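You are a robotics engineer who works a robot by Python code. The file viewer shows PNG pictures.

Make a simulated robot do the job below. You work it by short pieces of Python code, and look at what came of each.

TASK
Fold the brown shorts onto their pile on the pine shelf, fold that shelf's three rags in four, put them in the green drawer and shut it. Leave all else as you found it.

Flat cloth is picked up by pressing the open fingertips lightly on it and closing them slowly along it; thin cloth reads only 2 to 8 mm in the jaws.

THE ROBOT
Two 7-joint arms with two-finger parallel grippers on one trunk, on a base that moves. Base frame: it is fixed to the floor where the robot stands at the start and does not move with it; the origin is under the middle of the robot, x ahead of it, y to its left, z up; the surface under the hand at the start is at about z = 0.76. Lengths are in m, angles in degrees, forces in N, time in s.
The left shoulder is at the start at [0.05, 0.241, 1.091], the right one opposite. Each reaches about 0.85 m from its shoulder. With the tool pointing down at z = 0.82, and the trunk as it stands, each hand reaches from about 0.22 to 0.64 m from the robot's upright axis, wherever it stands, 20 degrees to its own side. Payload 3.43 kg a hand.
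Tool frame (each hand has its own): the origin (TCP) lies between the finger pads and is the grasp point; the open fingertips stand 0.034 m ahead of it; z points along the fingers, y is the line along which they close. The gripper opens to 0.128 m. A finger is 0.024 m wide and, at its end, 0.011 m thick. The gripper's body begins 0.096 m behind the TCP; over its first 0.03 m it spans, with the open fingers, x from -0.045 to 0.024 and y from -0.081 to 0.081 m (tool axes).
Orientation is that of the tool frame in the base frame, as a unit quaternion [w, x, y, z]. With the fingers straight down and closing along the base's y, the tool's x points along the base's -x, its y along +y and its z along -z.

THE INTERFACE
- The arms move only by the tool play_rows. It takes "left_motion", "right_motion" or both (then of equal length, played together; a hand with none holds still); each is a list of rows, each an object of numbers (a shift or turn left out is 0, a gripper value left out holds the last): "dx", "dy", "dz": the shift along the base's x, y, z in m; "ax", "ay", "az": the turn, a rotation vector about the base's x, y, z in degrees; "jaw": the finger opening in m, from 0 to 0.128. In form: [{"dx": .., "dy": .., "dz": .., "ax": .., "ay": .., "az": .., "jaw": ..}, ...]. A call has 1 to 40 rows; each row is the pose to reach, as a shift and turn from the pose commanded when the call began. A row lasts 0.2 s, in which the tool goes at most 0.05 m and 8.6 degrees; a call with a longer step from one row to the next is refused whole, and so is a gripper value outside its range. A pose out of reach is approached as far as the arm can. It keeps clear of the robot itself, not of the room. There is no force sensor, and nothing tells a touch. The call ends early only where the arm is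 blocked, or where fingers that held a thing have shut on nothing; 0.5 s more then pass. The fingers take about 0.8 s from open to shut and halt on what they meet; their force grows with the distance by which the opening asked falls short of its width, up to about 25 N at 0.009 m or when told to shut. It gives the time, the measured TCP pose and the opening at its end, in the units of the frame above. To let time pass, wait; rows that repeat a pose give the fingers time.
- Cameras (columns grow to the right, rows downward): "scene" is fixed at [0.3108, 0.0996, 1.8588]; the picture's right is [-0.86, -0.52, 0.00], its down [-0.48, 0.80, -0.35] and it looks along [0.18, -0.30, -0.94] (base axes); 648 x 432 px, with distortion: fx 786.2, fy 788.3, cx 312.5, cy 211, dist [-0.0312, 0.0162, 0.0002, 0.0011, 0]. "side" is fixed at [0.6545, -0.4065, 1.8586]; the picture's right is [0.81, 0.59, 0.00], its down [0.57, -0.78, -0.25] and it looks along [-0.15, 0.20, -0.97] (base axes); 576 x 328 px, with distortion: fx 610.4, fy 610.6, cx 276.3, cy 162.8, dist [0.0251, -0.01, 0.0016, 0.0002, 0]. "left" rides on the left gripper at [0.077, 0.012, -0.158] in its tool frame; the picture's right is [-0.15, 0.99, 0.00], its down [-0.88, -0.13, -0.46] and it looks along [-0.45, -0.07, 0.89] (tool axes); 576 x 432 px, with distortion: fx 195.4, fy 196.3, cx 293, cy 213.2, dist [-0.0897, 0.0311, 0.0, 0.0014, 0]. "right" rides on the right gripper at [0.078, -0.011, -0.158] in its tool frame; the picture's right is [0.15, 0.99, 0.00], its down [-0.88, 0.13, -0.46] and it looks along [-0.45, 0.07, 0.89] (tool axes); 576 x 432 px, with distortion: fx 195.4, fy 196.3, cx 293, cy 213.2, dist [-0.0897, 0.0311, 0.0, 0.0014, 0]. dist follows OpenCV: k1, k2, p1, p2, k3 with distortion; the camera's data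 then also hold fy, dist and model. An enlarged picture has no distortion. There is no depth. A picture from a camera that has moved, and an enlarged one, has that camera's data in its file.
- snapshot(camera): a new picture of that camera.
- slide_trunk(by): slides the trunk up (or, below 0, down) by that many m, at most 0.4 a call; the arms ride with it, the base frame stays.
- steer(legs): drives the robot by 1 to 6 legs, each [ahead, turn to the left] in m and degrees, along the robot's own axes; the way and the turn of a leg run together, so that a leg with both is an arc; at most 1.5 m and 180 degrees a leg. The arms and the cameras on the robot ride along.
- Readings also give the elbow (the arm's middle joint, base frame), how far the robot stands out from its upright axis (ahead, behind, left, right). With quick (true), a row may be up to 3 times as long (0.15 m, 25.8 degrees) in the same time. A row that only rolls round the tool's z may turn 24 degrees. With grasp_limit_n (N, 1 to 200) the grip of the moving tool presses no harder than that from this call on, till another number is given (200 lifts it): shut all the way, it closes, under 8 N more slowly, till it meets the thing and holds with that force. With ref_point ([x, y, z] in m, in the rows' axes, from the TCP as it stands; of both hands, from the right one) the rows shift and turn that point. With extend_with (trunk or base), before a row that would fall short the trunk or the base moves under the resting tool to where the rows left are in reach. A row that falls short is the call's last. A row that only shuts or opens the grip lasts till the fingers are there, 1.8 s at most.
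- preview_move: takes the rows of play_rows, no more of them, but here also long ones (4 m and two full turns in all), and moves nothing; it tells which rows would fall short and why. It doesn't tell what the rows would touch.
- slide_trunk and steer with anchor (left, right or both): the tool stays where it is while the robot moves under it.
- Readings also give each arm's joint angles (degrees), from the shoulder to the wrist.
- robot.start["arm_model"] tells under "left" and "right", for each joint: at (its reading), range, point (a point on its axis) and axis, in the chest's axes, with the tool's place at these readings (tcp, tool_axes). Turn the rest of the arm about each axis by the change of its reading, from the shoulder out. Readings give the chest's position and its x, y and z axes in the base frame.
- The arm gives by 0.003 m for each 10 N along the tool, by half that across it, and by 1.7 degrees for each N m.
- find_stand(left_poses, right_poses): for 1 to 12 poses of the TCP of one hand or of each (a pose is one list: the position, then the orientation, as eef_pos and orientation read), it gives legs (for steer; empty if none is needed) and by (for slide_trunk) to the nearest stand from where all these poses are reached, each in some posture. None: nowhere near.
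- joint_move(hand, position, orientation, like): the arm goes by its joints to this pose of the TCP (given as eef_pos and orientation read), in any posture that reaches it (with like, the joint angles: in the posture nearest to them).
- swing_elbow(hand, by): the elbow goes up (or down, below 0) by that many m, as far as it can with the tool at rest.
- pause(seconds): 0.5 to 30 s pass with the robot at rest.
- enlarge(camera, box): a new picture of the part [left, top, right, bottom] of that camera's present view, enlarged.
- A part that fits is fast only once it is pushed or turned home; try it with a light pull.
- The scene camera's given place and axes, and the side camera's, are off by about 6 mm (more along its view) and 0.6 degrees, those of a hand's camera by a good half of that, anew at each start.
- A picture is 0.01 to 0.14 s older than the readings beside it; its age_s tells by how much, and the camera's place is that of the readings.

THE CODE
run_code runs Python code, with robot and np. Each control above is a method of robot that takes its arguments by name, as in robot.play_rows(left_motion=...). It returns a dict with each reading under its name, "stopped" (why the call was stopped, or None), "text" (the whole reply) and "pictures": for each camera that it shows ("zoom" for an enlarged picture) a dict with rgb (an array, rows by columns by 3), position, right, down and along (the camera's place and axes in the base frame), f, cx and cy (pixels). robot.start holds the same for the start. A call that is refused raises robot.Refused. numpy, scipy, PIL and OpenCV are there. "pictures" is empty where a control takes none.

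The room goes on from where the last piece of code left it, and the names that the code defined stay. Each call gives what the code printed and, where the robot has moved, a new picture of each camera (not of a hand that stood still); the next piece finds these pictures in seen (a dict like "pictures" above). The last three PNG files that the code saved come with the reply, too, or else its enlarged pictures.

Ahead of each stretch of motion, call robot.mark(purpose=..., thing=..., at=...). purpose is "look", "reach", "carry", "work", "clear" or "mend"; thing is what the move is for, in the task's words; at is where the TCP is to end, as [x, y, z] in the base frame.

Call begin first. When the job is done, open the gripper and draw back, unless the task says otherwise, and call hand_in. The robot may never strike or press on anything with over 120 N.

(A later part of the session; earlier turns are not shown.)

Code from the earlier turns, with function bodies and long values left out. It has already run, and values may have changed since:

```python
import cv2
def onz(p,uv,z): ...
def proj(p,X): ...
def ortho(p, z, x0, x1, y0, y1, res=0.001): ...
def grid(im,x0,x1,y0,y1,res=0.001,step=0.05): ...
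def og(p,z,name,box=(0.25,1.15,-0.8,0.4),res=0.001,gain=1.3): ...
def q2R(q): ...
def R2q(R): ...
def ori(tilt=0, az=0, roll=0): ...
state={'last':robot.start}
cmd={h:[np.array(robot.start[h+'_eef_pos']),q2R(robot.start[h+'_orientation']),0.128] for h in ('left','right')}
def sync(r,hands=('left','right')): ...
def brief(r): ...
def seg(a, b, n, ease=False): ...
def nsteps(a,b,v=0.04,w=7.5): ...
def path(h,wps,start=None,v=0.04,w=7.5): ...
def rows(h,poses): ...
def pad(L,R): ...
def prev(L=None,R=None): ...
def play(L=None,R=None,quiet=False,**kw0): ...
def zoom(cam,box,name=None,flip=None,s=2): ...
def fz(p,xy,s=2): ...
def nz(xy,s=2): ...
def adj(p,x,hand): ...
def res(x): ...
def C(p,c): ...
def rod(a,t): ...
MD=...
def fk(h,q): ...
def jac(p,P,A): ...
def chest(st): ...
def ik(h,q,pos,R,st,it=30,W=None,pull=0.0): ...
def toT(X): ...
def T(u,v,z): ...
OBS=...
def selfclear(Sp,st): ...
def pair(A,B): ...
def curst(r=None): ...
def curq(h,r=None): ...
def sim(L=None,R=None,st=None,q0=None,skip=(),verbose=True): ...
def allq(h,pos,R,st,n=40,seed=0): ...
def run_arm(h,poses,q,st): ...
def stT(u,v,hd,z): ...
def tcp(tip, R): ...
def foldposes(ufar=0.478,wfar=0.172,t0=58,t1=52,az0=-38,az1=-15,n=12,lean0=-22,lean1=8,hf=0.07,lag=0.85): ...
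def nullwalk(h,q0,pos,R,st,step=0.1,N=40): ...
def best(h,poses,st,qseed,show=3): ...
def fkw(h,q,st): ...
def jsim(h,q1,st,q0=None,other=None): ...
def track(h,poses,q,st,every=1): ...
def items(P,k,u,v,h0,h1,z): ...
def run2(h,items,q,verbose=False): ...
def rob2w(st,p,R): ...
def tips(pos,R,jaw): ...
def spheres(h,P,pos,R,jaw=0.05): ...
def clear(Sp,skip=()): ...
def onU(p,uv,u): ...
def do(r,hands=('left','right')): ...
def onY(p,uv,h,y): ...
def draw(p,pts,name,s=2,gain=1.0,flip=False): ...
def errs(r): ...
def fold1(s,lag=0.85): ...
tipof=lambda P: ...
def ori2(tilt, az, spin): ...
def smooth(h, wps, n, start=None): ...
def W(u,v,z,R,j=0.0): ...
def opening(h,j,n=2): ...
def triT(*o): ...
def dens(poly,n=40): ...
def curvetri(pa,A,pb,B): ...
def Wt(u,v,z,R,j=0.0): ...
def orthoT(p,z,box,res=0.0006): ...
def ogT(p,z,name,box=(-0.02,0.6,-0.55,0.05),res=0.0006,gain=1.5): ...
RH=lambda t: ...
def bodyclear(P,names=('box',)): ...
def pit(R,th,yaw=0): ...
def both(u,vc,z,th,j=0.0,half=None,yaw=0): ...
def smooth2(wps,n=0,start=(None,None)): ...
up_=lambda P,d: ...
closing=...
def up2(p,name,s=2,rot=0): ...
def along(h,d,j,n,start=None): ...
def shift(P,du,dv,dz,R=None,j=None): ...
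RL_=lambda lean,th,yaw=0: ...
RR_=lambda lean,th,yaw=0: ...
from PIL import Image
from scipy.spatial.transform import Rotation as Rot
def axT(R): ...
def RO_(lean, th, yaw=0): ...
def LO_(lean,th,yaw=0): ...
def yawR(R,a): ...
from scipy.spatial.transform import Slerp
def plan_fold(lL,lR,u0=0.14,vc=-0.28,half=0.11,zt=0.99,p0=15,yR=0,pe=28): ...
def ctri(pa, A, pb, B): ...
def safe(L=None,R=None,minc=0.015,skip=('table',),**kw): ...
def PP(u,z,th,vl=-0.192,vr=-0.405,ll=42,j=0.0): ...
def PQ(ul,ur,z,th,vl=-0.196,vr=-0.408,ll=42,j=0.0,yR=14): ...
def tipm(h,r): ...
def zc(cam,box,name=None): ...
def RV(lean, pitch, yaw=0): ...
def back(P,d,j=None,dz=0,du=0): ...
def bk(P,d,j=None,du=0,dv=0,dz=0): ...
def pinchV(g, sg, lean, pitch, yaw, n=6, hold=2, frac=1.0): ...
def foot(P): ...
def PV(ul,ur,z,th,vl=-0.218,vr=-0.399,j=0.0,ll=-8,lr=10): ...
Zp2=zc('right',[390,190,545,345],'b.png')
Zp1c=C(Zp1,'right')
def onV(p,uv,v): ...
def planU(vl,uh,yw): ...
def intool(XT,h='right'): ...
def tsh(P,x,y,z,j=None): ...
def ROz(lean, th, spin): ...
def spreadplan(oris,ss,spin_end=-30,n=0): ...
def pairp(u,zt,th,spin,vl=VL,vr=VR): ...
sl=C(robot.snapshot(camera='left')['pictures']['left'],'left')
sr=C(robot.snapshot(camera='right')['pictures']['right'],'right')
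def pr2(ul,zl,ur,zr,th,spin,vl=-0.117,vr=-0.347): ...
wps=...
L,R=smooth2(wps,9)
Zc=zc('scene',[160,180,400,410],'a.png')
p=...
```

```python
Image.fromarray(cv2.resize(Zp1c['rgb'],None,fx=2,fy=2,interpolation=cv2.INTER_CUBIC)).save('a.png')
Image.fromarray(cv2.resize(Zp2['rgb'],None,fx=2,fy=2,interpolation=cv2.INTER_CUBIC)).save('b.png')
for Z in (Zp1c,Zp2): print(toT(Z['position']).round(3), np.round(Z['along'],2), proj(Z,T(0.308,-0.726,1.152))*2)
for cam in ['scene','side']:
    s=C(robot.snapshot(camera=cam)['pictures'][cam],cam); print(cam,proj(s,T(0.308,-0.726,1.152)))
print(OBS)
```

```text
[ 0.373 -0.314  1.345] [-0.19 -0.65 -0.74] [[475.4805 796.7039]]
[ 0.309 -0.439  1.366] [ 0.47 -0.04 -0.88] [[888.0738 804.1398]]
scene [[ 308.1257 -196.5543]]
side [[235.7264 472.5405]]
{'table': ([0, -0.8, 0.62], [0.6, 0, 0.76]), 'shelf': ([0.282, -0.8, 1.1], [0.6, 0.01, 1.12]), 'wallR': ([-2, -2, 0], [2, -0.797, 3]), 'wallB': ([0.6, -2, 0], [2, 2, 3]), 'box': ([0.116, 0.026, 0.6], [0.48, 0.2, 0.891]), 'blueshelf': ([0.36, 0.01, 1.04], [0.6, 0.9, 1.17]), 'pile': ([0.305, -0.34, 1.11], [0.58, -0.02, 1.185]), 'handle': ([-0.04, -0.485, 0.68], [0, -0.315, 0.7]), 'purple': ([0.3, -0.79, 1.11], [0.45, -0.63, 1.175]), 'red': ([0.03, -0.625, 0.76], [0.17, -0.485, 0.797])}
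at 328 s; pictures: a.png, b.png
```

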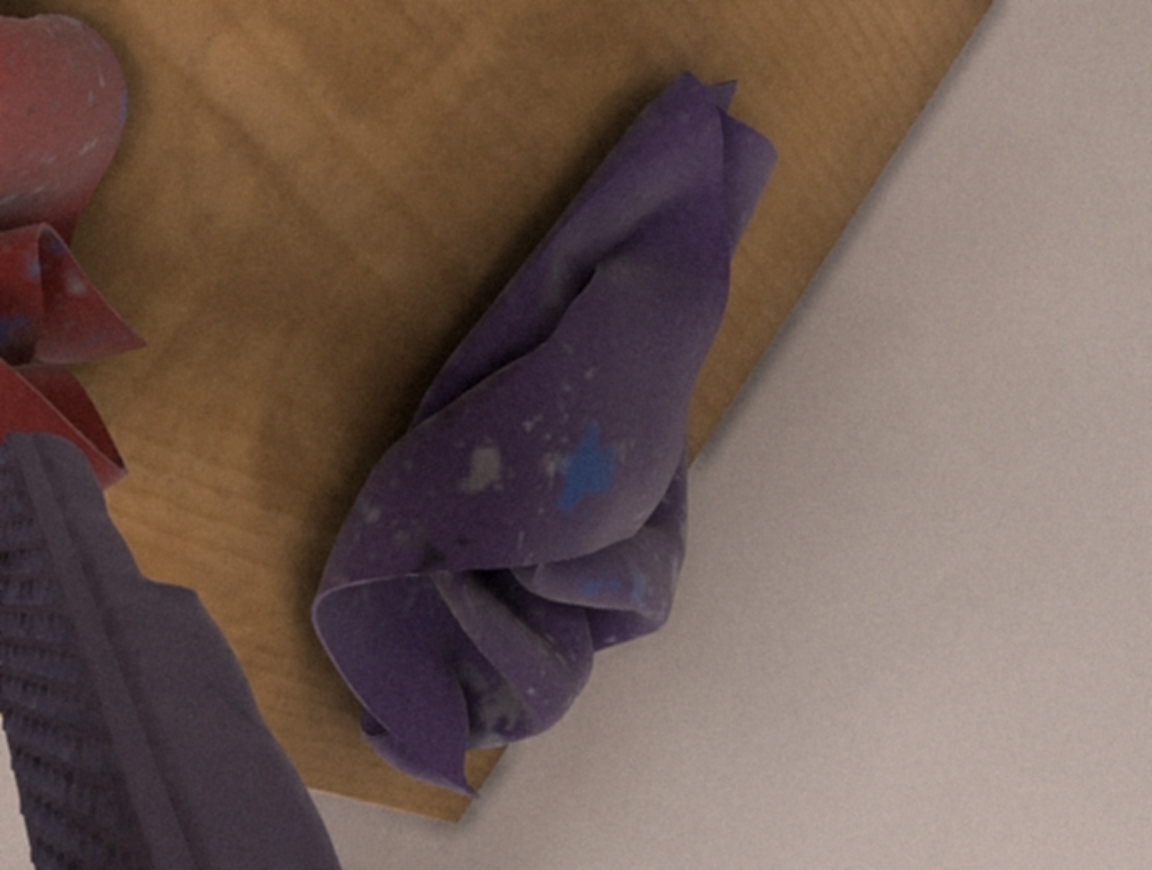

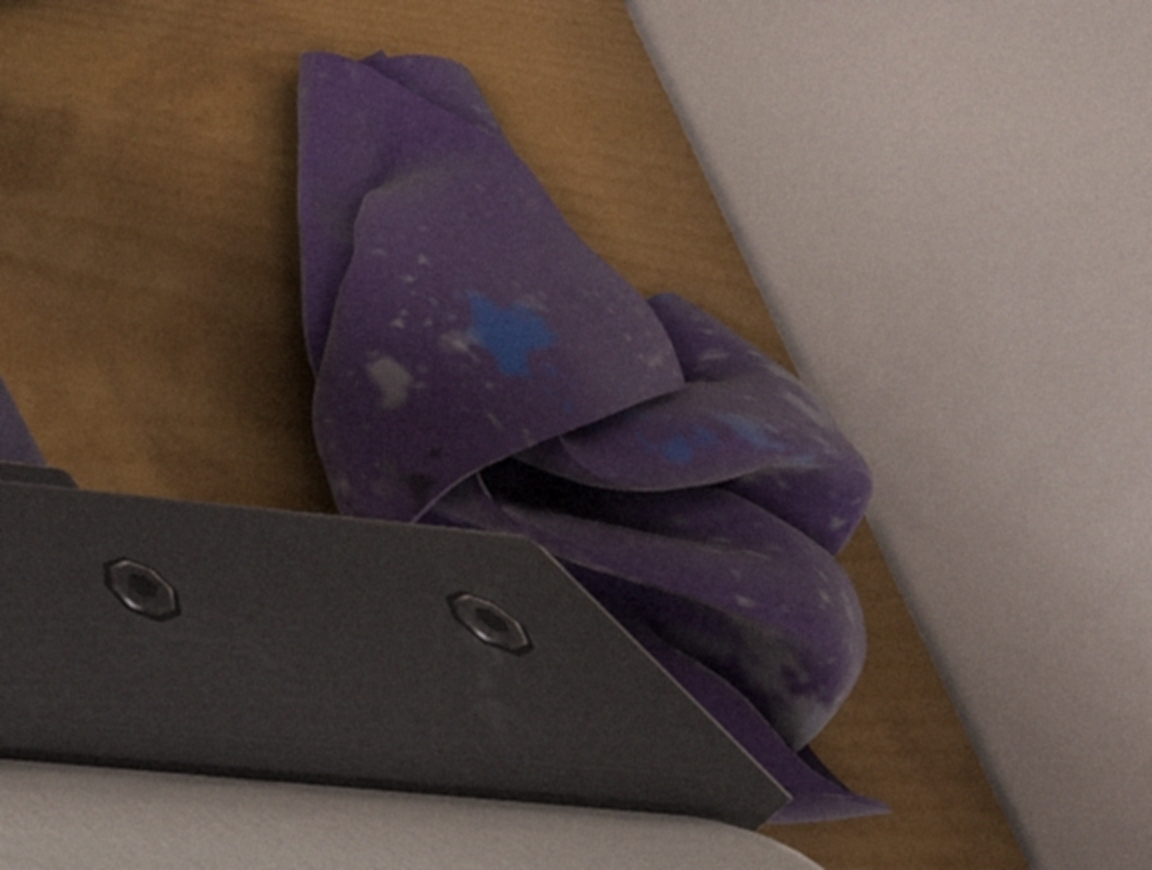

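```python
print(axT(RR_(-20,20,0)))
l0,r0=cmd['left'],cmd['right']
L1=[shift(l0,-0.002,0,0,j=0.012),shift(l0,-0.004,0,0.001,j=0.018),bk(l0,0.012,0.018,du=-0.008),bk(l0,0.04,0.02,du=-0.012)]
R1=[shift(r0,-0.002,0,0,j=0.012),shift(r0,-0.004,0,0.001,j=0.016),bk(r0,0.012,0.016,du=-0.008),bk(r0,0.04,0.02,du=-0.012)]
HL=W(0.154,-0.2345,0.815,RV(0,1,0),0.056)
sl=Slerp([0,1],Rot.concatenate([l0[1],HL[1]]))
L2=smooth('left',[W(0.11,-0.15,0.84,sl(0.35),0.035),W(0.145,-0.21,0.835,sl(0.8),0.056),HL],14,L1[-1])
R2=smooth('right',[W(0.10,-0.39,0.87,ROz(0,22,-45),0.03),W(0.15,-0.47,0.95,RR_(-15,15,70),0.03),W(0.17,-0.52,1.02,RR_(-20,20,50),0.03)],14,R1[-1])
print(len(L2),len(R2))
L=L1+L2; R=R1+R2
q=sim(L=L,R=R); p=prev(L=L,R=R)
print(axT(ROz(0,22,-45)),axT(RR_(-15,15,70)))
```

```text
[[ 0.12  0.94 -0.32]
 [ 0.94  0.    0.34]
 [ 0.32 -0.34 -0.88]]
14 14
{'l.lim': (7.554, 1), 'l.self': (0.039, 3), 'r.lim': (1.146, 1), 'r.wallR': (-0.016, 17), 'r.self': (0.026, 3)} n 18
  q {'left': array([  70.,    9.,  -91.,   85., -110.,   84.,   80.]), 'right': array([  98.,   77.,  -91.,  129., -105.,   75.,  -84.])}
every row is in reach
[[-0.66 -0.71 -0.26]
 [-0.66  0.71 -0.26]
 [ 0.37  0.   -0.93]] [[-0.88  0.39 -0.25]
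 [ 0.33  0.91  0.26]
 [ 0.33  0.15 -0.93]]
at 328 s; pictures: scene, side
```

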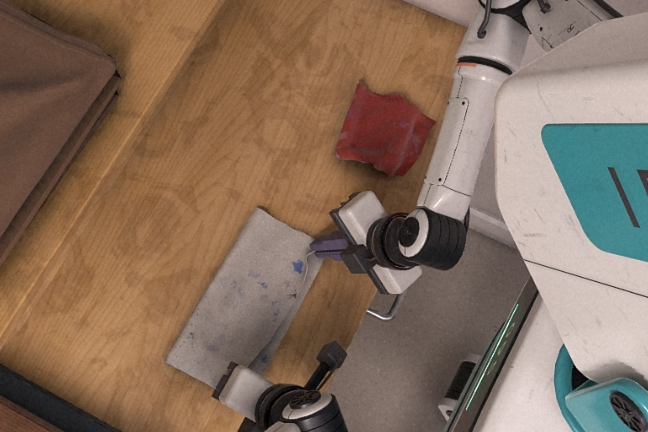

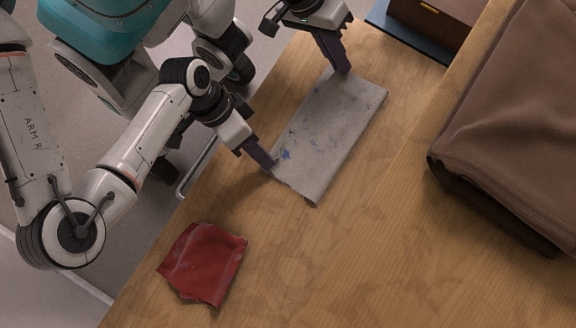

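```python
print(np.round([np.linalg.norm(MD['right']['pt'][i]-MD['right']['pt'][j]) for i,j in ((1,3),(3,5))],3) if 'pt' in MD['right'] else MD['right'].keys())
def rel(P,Rend,j):
    sl=Slerp([0,1],Rot.concatenate([P[1],Rend]))
    return [shift(P,-0.002,0,0,j=0.012),shift(P,-0.004,0,0.001,j=j),shift(P,-0.012,0,0.011,R=sl(0.4),j=j),shift(P,-0.024,0,0.036,R=sl(1),j=0.02)]
L1=rel(l0,RL_(3,24,0),0.018); R1=rel(r0,ROz(0,24,-26),0.016)
HR=W(0.28,-0.685,1.235,RR_(-20,22,0),0.03)
for wps in ([W(0.13,-0.39,0.90,ROz(-3,16,-55),0.03),W(0.18,-0.43,1.03,RR_(-5,15,85),0.03),W(0.21,-0.48,1.17,RR_(-12,18,45),0.03),W(0.27,-0.58,1.235,RR_(-20,22,15),0.03),HR],
            [W(0.14,-0.39,0.90,ROz(-3,12,-55),0.03),W(0.19,-0.42,1.03,RR_(0,10,85),0.03),W(0.215,-0.45,1.17,RR_(-8,12,45),0.03),W(0.29,-0.56,1.235,RR_(-20,18,15),0.03),HR]):
    R2=smooth('right',wps,0,R1[-1])
    sl=Slerp([0,1],Rot.concatenate([L1[-1][1],HL[1]]))
    L2=smooth('left',[W(0.115,-0.13,0.845,sl(0.35),0.035),W(0.14,-0.17,0.84,sl(0.8),0.056),HL],len(R2)-4,L1[-1])
    L=L1+L2; R=R1+R2
    q=sim(L=L,R=R); p=prev(L=L,R=R)
```

```text
[0.311 0.301]
{'l.lim': (7.554, 1), 'r.lim': (1.146, 1), 'r.wallR': (0.024, 19)} n 32
  q {'left': array([  77.,    9.,  -99.,   85., -103.,   78.,   82.]), 'right': array([ 122.,   51.,  -94.,   74., -103.,  102.,  -72.])}
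every row is in reach
{'l.lim': (7.554, 1), 'r.lim': (1.146, 1)} n 32
  q {'left': array([  77.,    9.,  -99.,   85., -103.,   78.,   82.]), 'right': array([ 125.,   51.,  -98.,   74., -101.,  100.,  -72.])}
every row is in reach
at 328 s; pictures: scene, side
```

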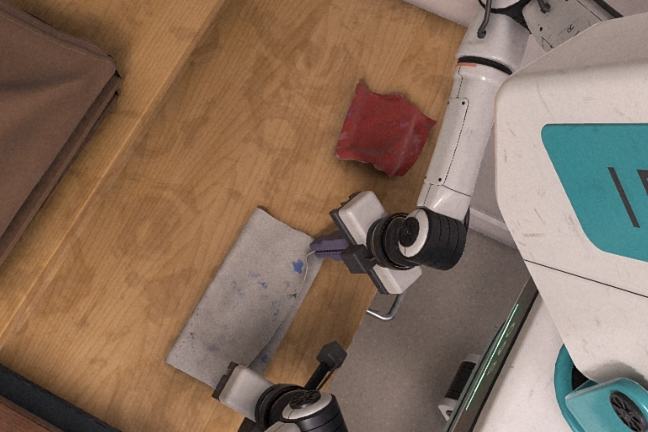

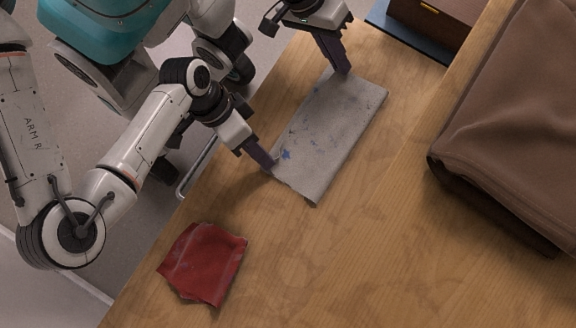

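```python
robot.mark(purpose='clear',thing='white rag',at=list(L[3][0]))
r=play(L=L[:4],R=R[:4],quiet=True)
assert not state['bad']
robot.mark(purpose='reach',thing='white rag (left) and purple rag (right)',at=list(L[-1][0]))
r=play(L=L[4:18],R=R[4:18])
print([k for k in r if 'elbow' in k])
e=toT(np.array(r['right_elbow'])); print(e)
assert not state['bad'] and e[1]>-0.69
safe(L=L[18:],R=R[18:],minc=0.03)
r=play(L=L[18:],R=R[18:]); print(toT(np.array(r['right_elbow'])))
Zc=zc('scene',[160,180,400,410],'a.png')
Zl=zc('left',[130,40,450,330],'b.png')
Zr=zc('right',[200,90,400,250],'c.png')
```

```text
t 332.6 stopped None base [0.092, -0.0794, 1.5] chest [0.089, -0.0803, 1.2259] out [0.52, 0.28, 0.4, 0.53]
  left [0.4803, -0.0002, 0.8777] z_t [ 0.18  0.08 -0.98] gap 0.0458 elbow [0.422, 0.27, 1.192] q [84.5, 22.3, -106.7, 112.3, -112.7, 79.6, 60.4]
  right [0.5773, -0.2788, 1.1063] z_t [ 0.08  0.16 -0.98] gap 0.0301 elbow [0.366, -0.535, 1.264] q [99.4, 48.9, -82.2, 98.4, -79.4, 93.8, -114.8]
['left_elbow', 'right_elbow']
[-0.0345 -0.6723  1.264 ]
{'r.wallR': (0.049, 13)} n 14
  q {'left': array([  76.,    9.,  -99.,   85., -104.,   78.,   82.]), 'right': array([ 119.,   51.,  -90.,   74., -105.,  103.,  -73.])}
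t 336.0 stopped None base [0.092, -0.0794, 1.5] chest [0.089, -0.0799, 1.2261] out [0.61, 0.28, 0.33, 0.53]
  left [0.52, -0.0836, 0.8502] z_t [ 0.02 -0.   -1.  ] gap 0.0539 elbow [0.432, 0.198, 1.149] q [76.2, 8.8, -98.3, 85.1, -103.9, 78.5, 81.9]
  right [0.6686, -0.5134, 1.2669] z_t [ 0.37 -0.32 -0.87] gap 0.0301 elbow [0.337, -0.542, 1.329] q [118.9, 50.6, -88.6, 73.2, -106.2, 103.9, -73.3]
[-0.0639 -0.6771  1.329 ]
at 336 s; pictures: scene, right, left, side, a.png, b.png, c.png
```

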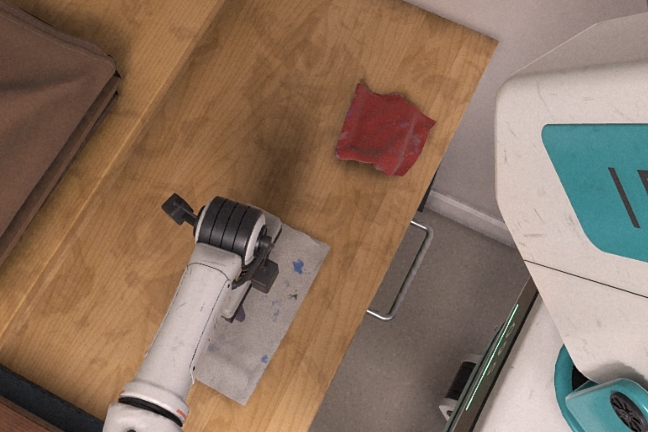

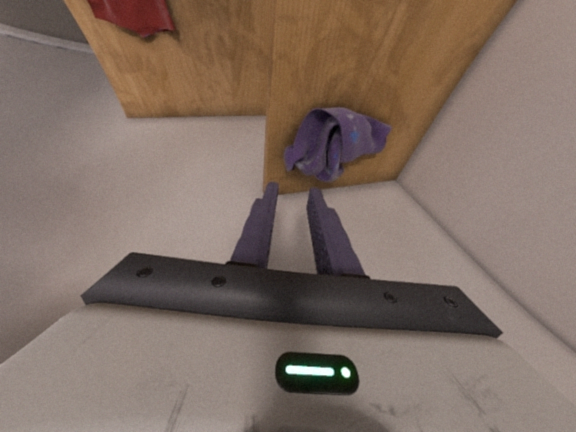

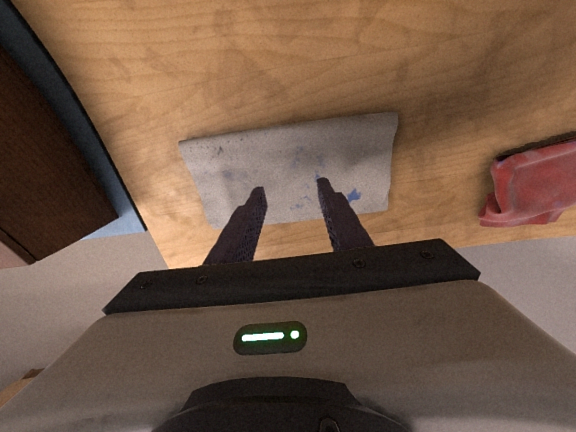

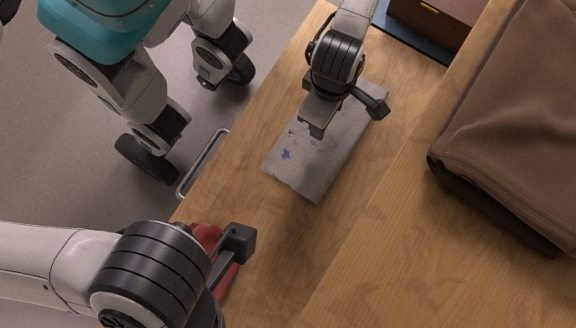

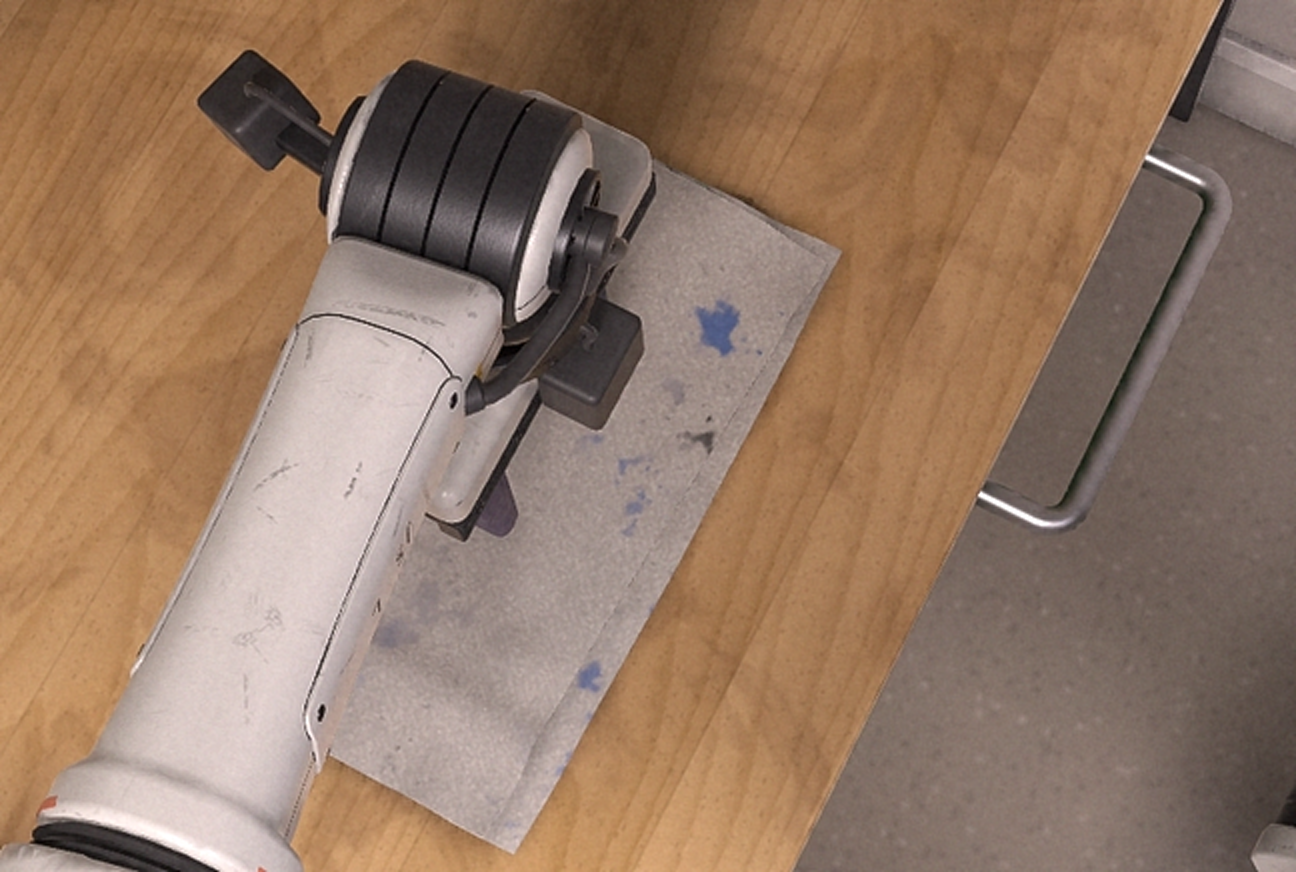

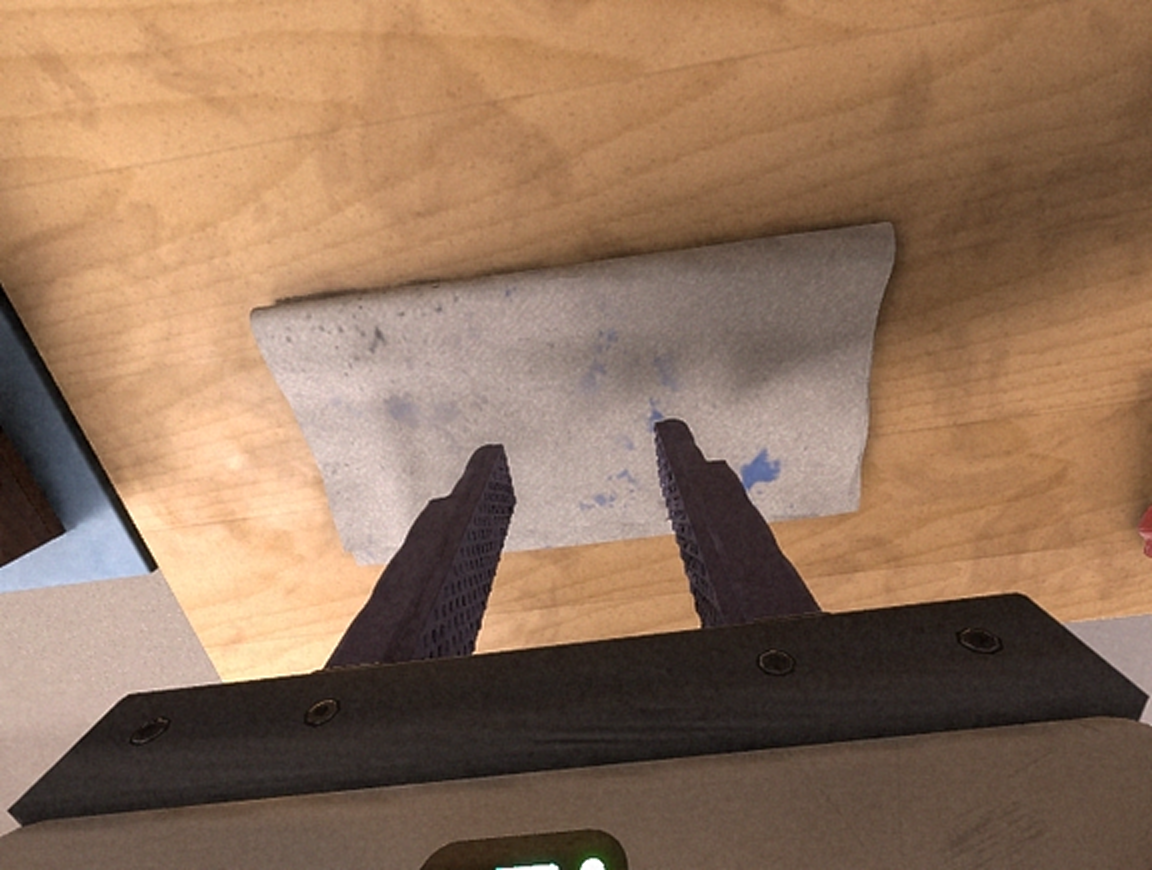

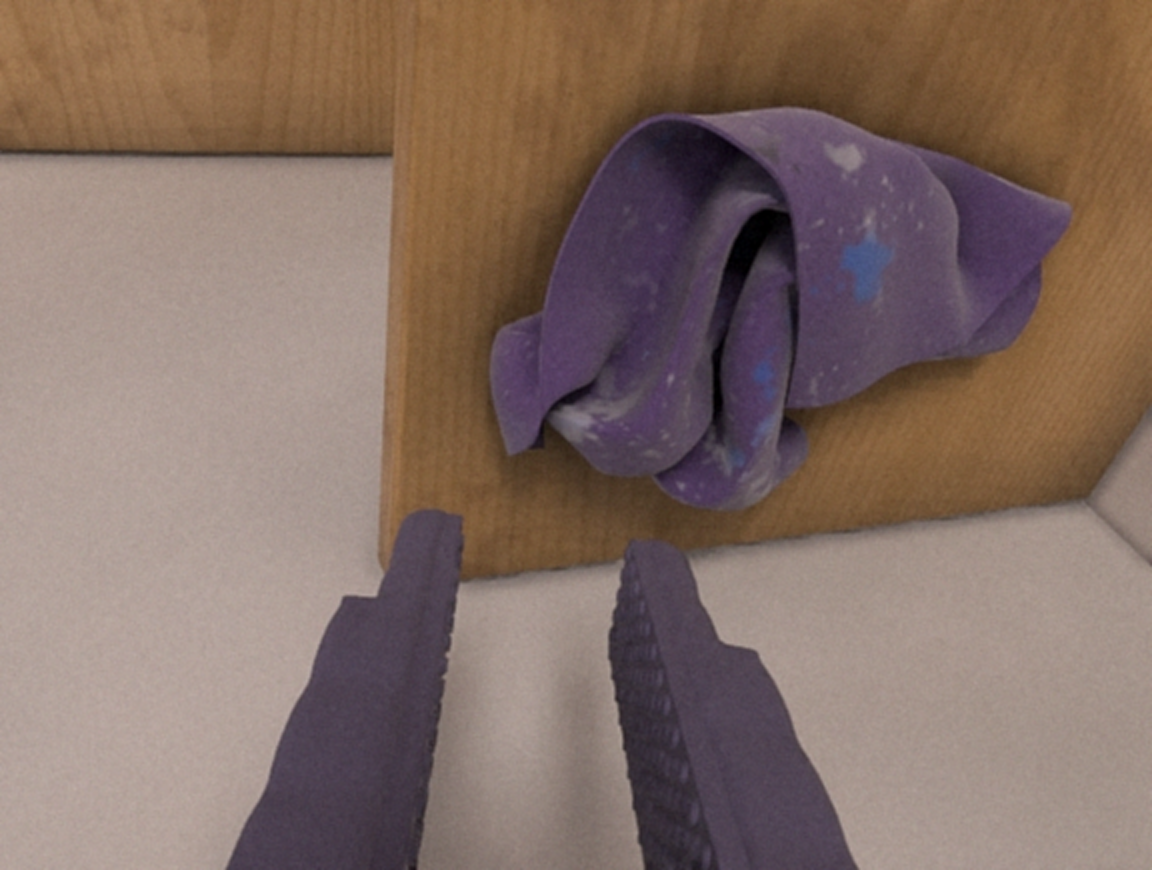

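```python
cs=np.array([toT(onz(Zl,nz(p),z)) for p,z in [((251,311),0.766),((893,223),0.766),((860,511),0.762),((358,564),0.762)]]); print(cs.round(3), cs.mean(0).round(4))
Zq1=zc('right',[270,95,400,195],'c.png')
c=cs.mean(0)
P=W(0.155,-0.2345,0.7595,RV(0,1,0),0.056)
robot.mark(purpose='reach',thing='white rag',at=list(P[0]))
r=play(L=seg(cmd['left'],shift(P,0,0,0.012),2)+seg(shift(P,0,0,0.012),P,2))
print('dz',r['left_eef_pos'][2]-P[0][2])
Zl=zc('left',[200,120,380,260],'b.png')
```

```text
[[ 0.225 -0.1    0.766]
 [ 0.221 -0.365  0.766]
 [ 0.092 -0.364  0.762]
 [ 0.097 -0.103  0.762]] [ 0.1589 -0.2332  0.764 ]
t 337.2 stopped None base [0.092, -0.0794, 1.5] chest [0.0887, -0.0802, 1.2261] out [0.61, 0.28, 0.32, 0.53]
  left [0.521, -0.0845, 0.7959] z_t [ 0.02 -0.   -1.  ] gap 0.0539 elbow [0.424, 0.187, 1.121] q [71.0, 6.8, -101.3, 79.0, -107.6, 73.4, 79.7]
  right [0.6682, -0.5133, 1.2667] z_t [ 0.37 -0.32 -0.87] gap 0.0301 elbow [0.337, -0.542, 1.329] q [118.9, 50.5, -88.7, 73.3, -106.2, 103.9, -73.2]
dz 0.0024051783646827918
at 337 s; pictures: scene, left, side, c.png, b.png
```

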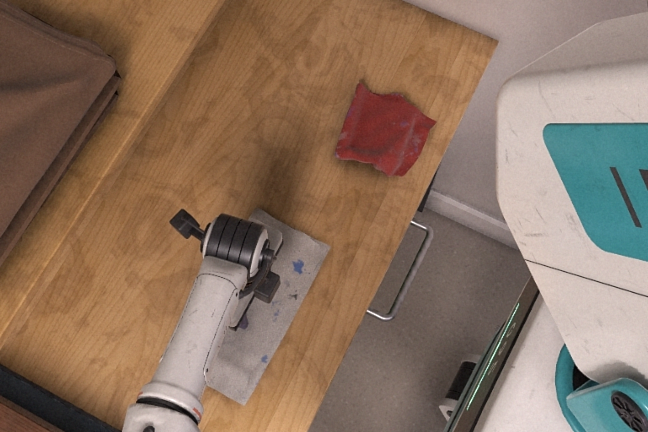

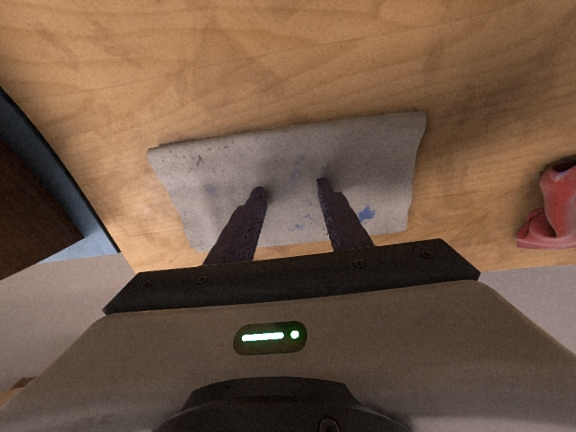

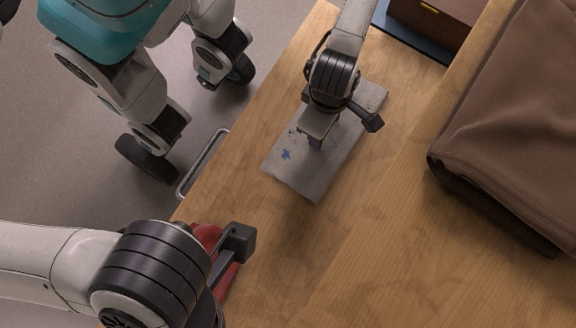

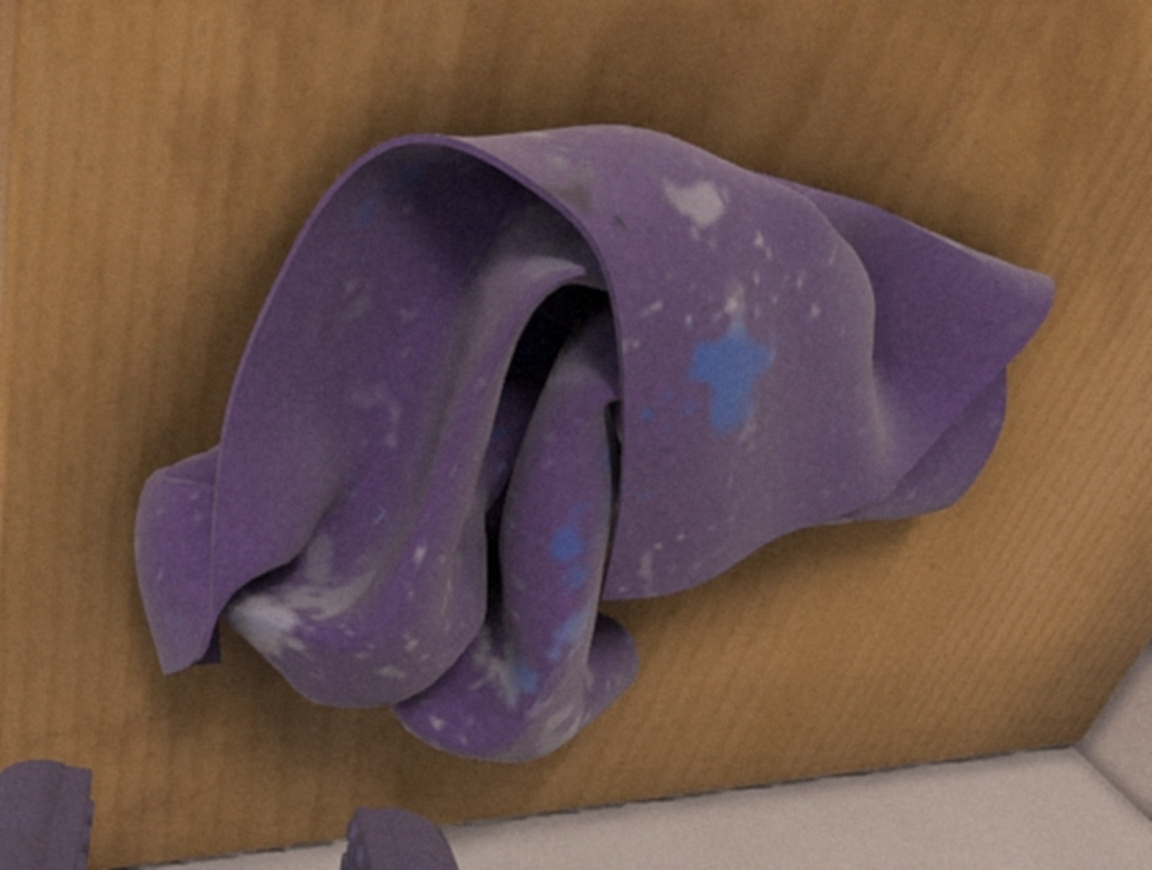

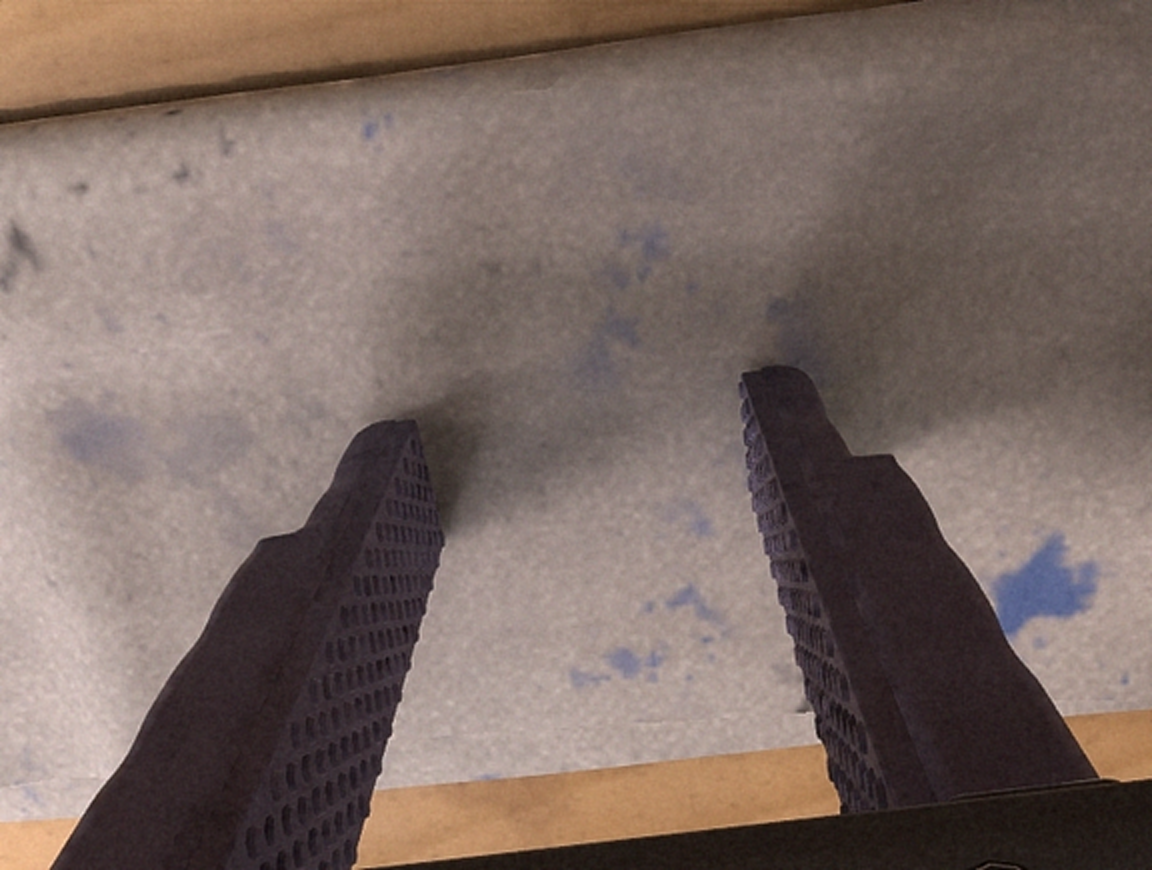

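```python
robot.mark(purpose='work',thing='white rag',at=list(cmd['left'][0]))
r=play(L=closing('left',8,0.0,1))
print('dz',r['left_eef_pos'][2]-cmd['left'][0][2], r['left_finger_gap'])
Zl=zc('left',[130,40,450,330],'b.png')
Zs=zc('side',[220,30,440,230],'a.png')
```

```text
t 340.8 stopped None base [0.092, -0.0794, 1.5] chest [0.0887, -0.0802, 1.2261] out [0.61, 0.28, 0.32, 0.53]
  left [0.5213, -0.0841, 0.7959] z_t [ 0.01 -0.   -1.  ] gap 0.0088 elbow [0.424, 0.188, 1.121] q [71.0, 6.9, -101.2, 78.8, -107.4, 73.4, 79.1]
  right [0.6682, -0.5133, 1.2667] z_t [ 0.37 -0.32 -0.87] gap 0.0301 elbow [0.337, -0.542, 1.329] q [118.9, 50.5, -88.7, 73.3, -106.2, 103.9, -73.3]
dz 0.0028051783646827477 0.0088
at 341 s; pictures: scene, left, side, b.png, a.png
```

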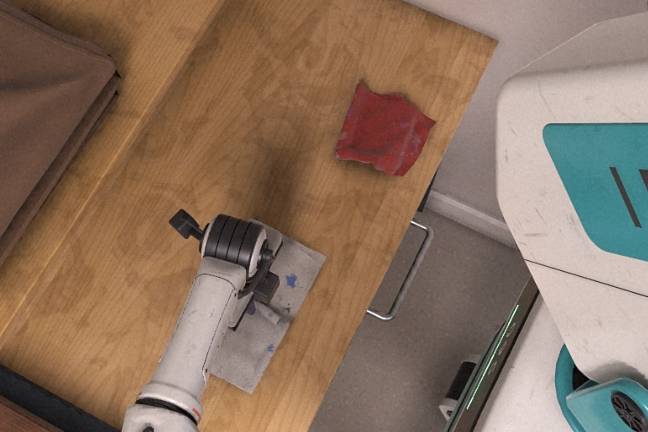

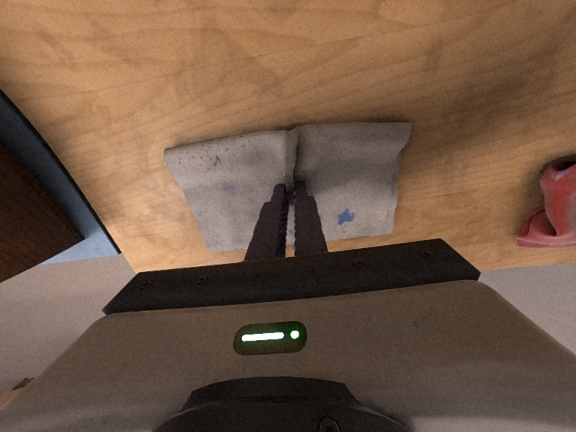

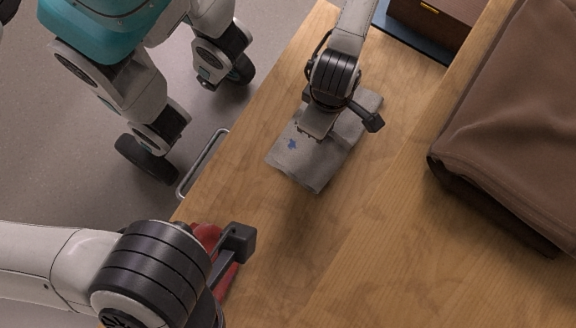

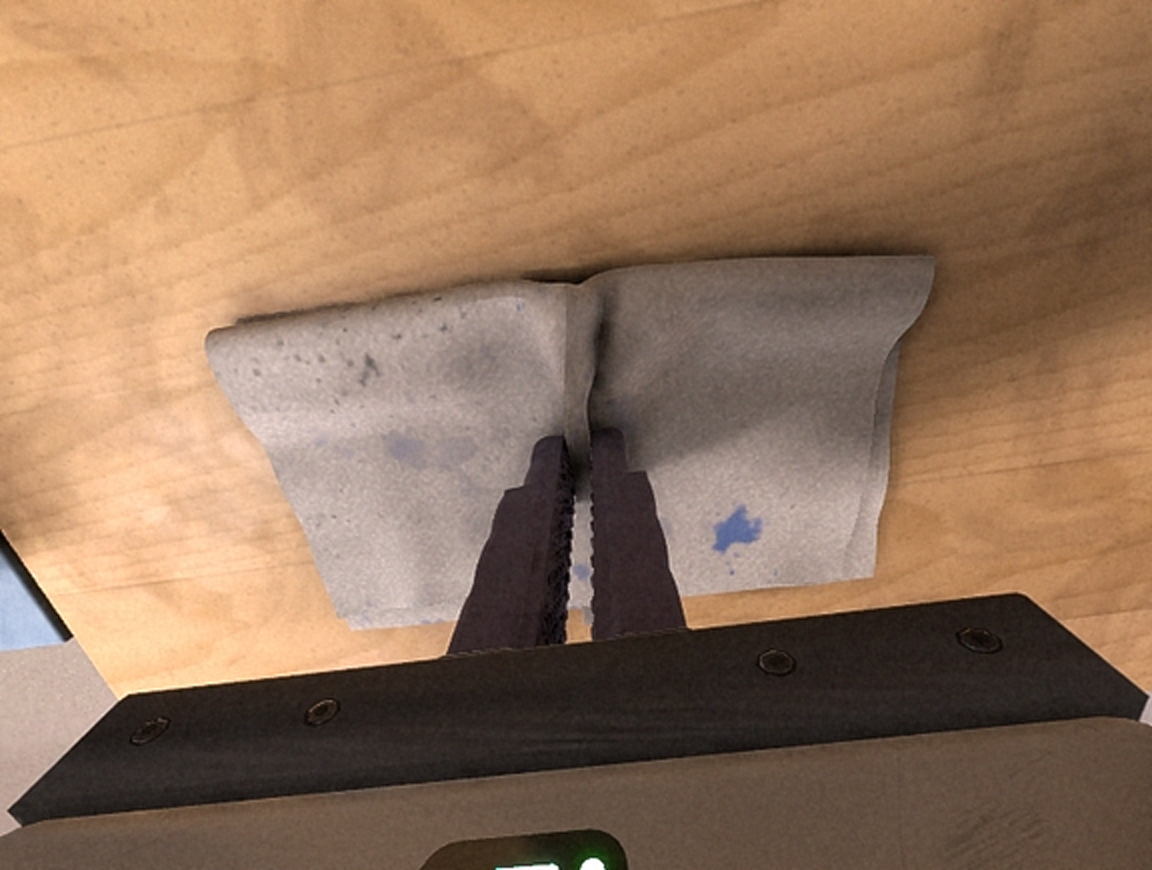

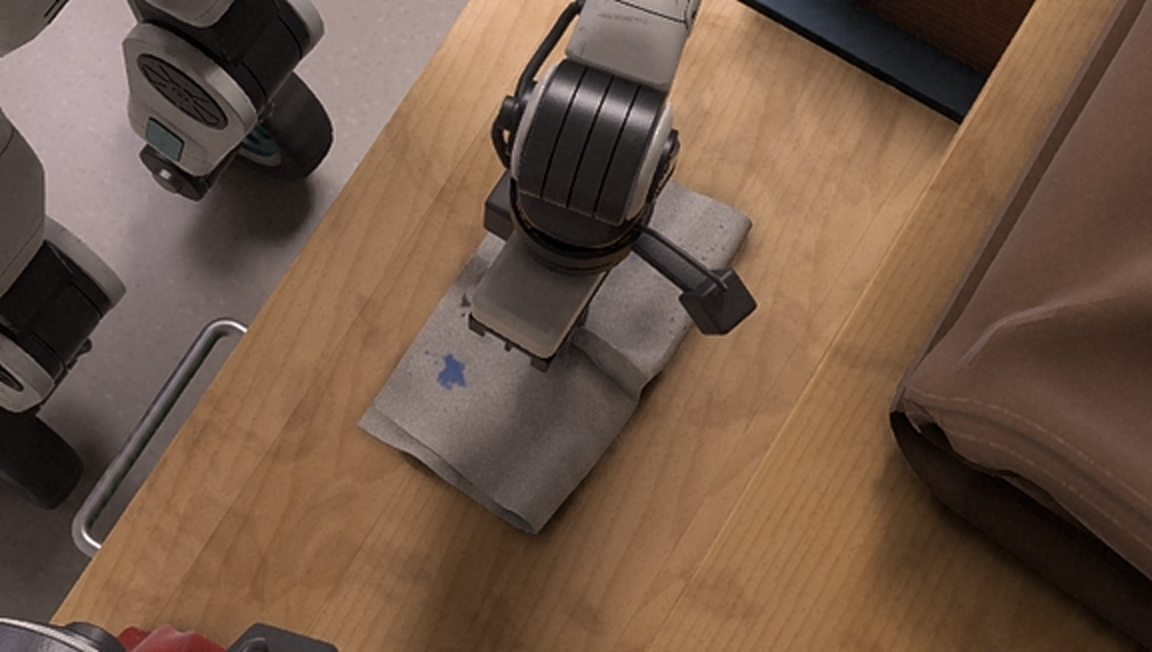

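```python
L=smooth('left',[W(0.155,-0.2345,0.80,RV(0,1,0),0),W(0.15,-0.225,0.87,RV(0,1,0),0),W(0.125,-0.13,0.905,RV(10,1,0),0),W(0.105,-0.045,0.89,RV(22,1,0),0)],12)
safe(L=L); p=prev(L=L); assert 'every row is in reach' in p['text']
robot.mark(purpose='work',thing='white rag',at=list(L[-1][0]))
r=play(L=L)
Zl=zc('left',[180,80,400,270],'b.png')
Zc=zc('scene',[130,300,330,432],'a.png')
Zs=zc('side',[290,0,450,120],'c.png')
```

```text
{'l.shelf': (0.036, 4)} n 12
  q {'left': array([  87.,   26., -103.,  112.,  -99.,  100.,   89.]), 'right': array([ 119.,   50.,  -89.,   73., -106.,  104.,  -73.])}
every row is in reach
t 343.7 stopped None base [0.092, -0.0794, 1.5] chest [0.089, -0.0803, 1.2258] out [0.61, 0.28, 0.42, 0.53]
  left [0.4584, 0.0888, 0.923] z_t [-0.02  0.38 -0.93] gap 0.0088 elbow [0.415, 0.29, 1.209] q [87.6, 26.3, -103.2, 111.5, -98.6, 99.6, 89.0]
  right [0.6685, -0.5135, 1.2665] z_t [ 0.37 -0.32 -0.87] gap 0.0301 elbow [0.337, -0.542, 1.329] q [118.9, 50.5, -88.7, 73.2, -106.2, 103.9, -73.3]
at 345 s; pictures: scene, left, side, b.png, a.png, c.png
```

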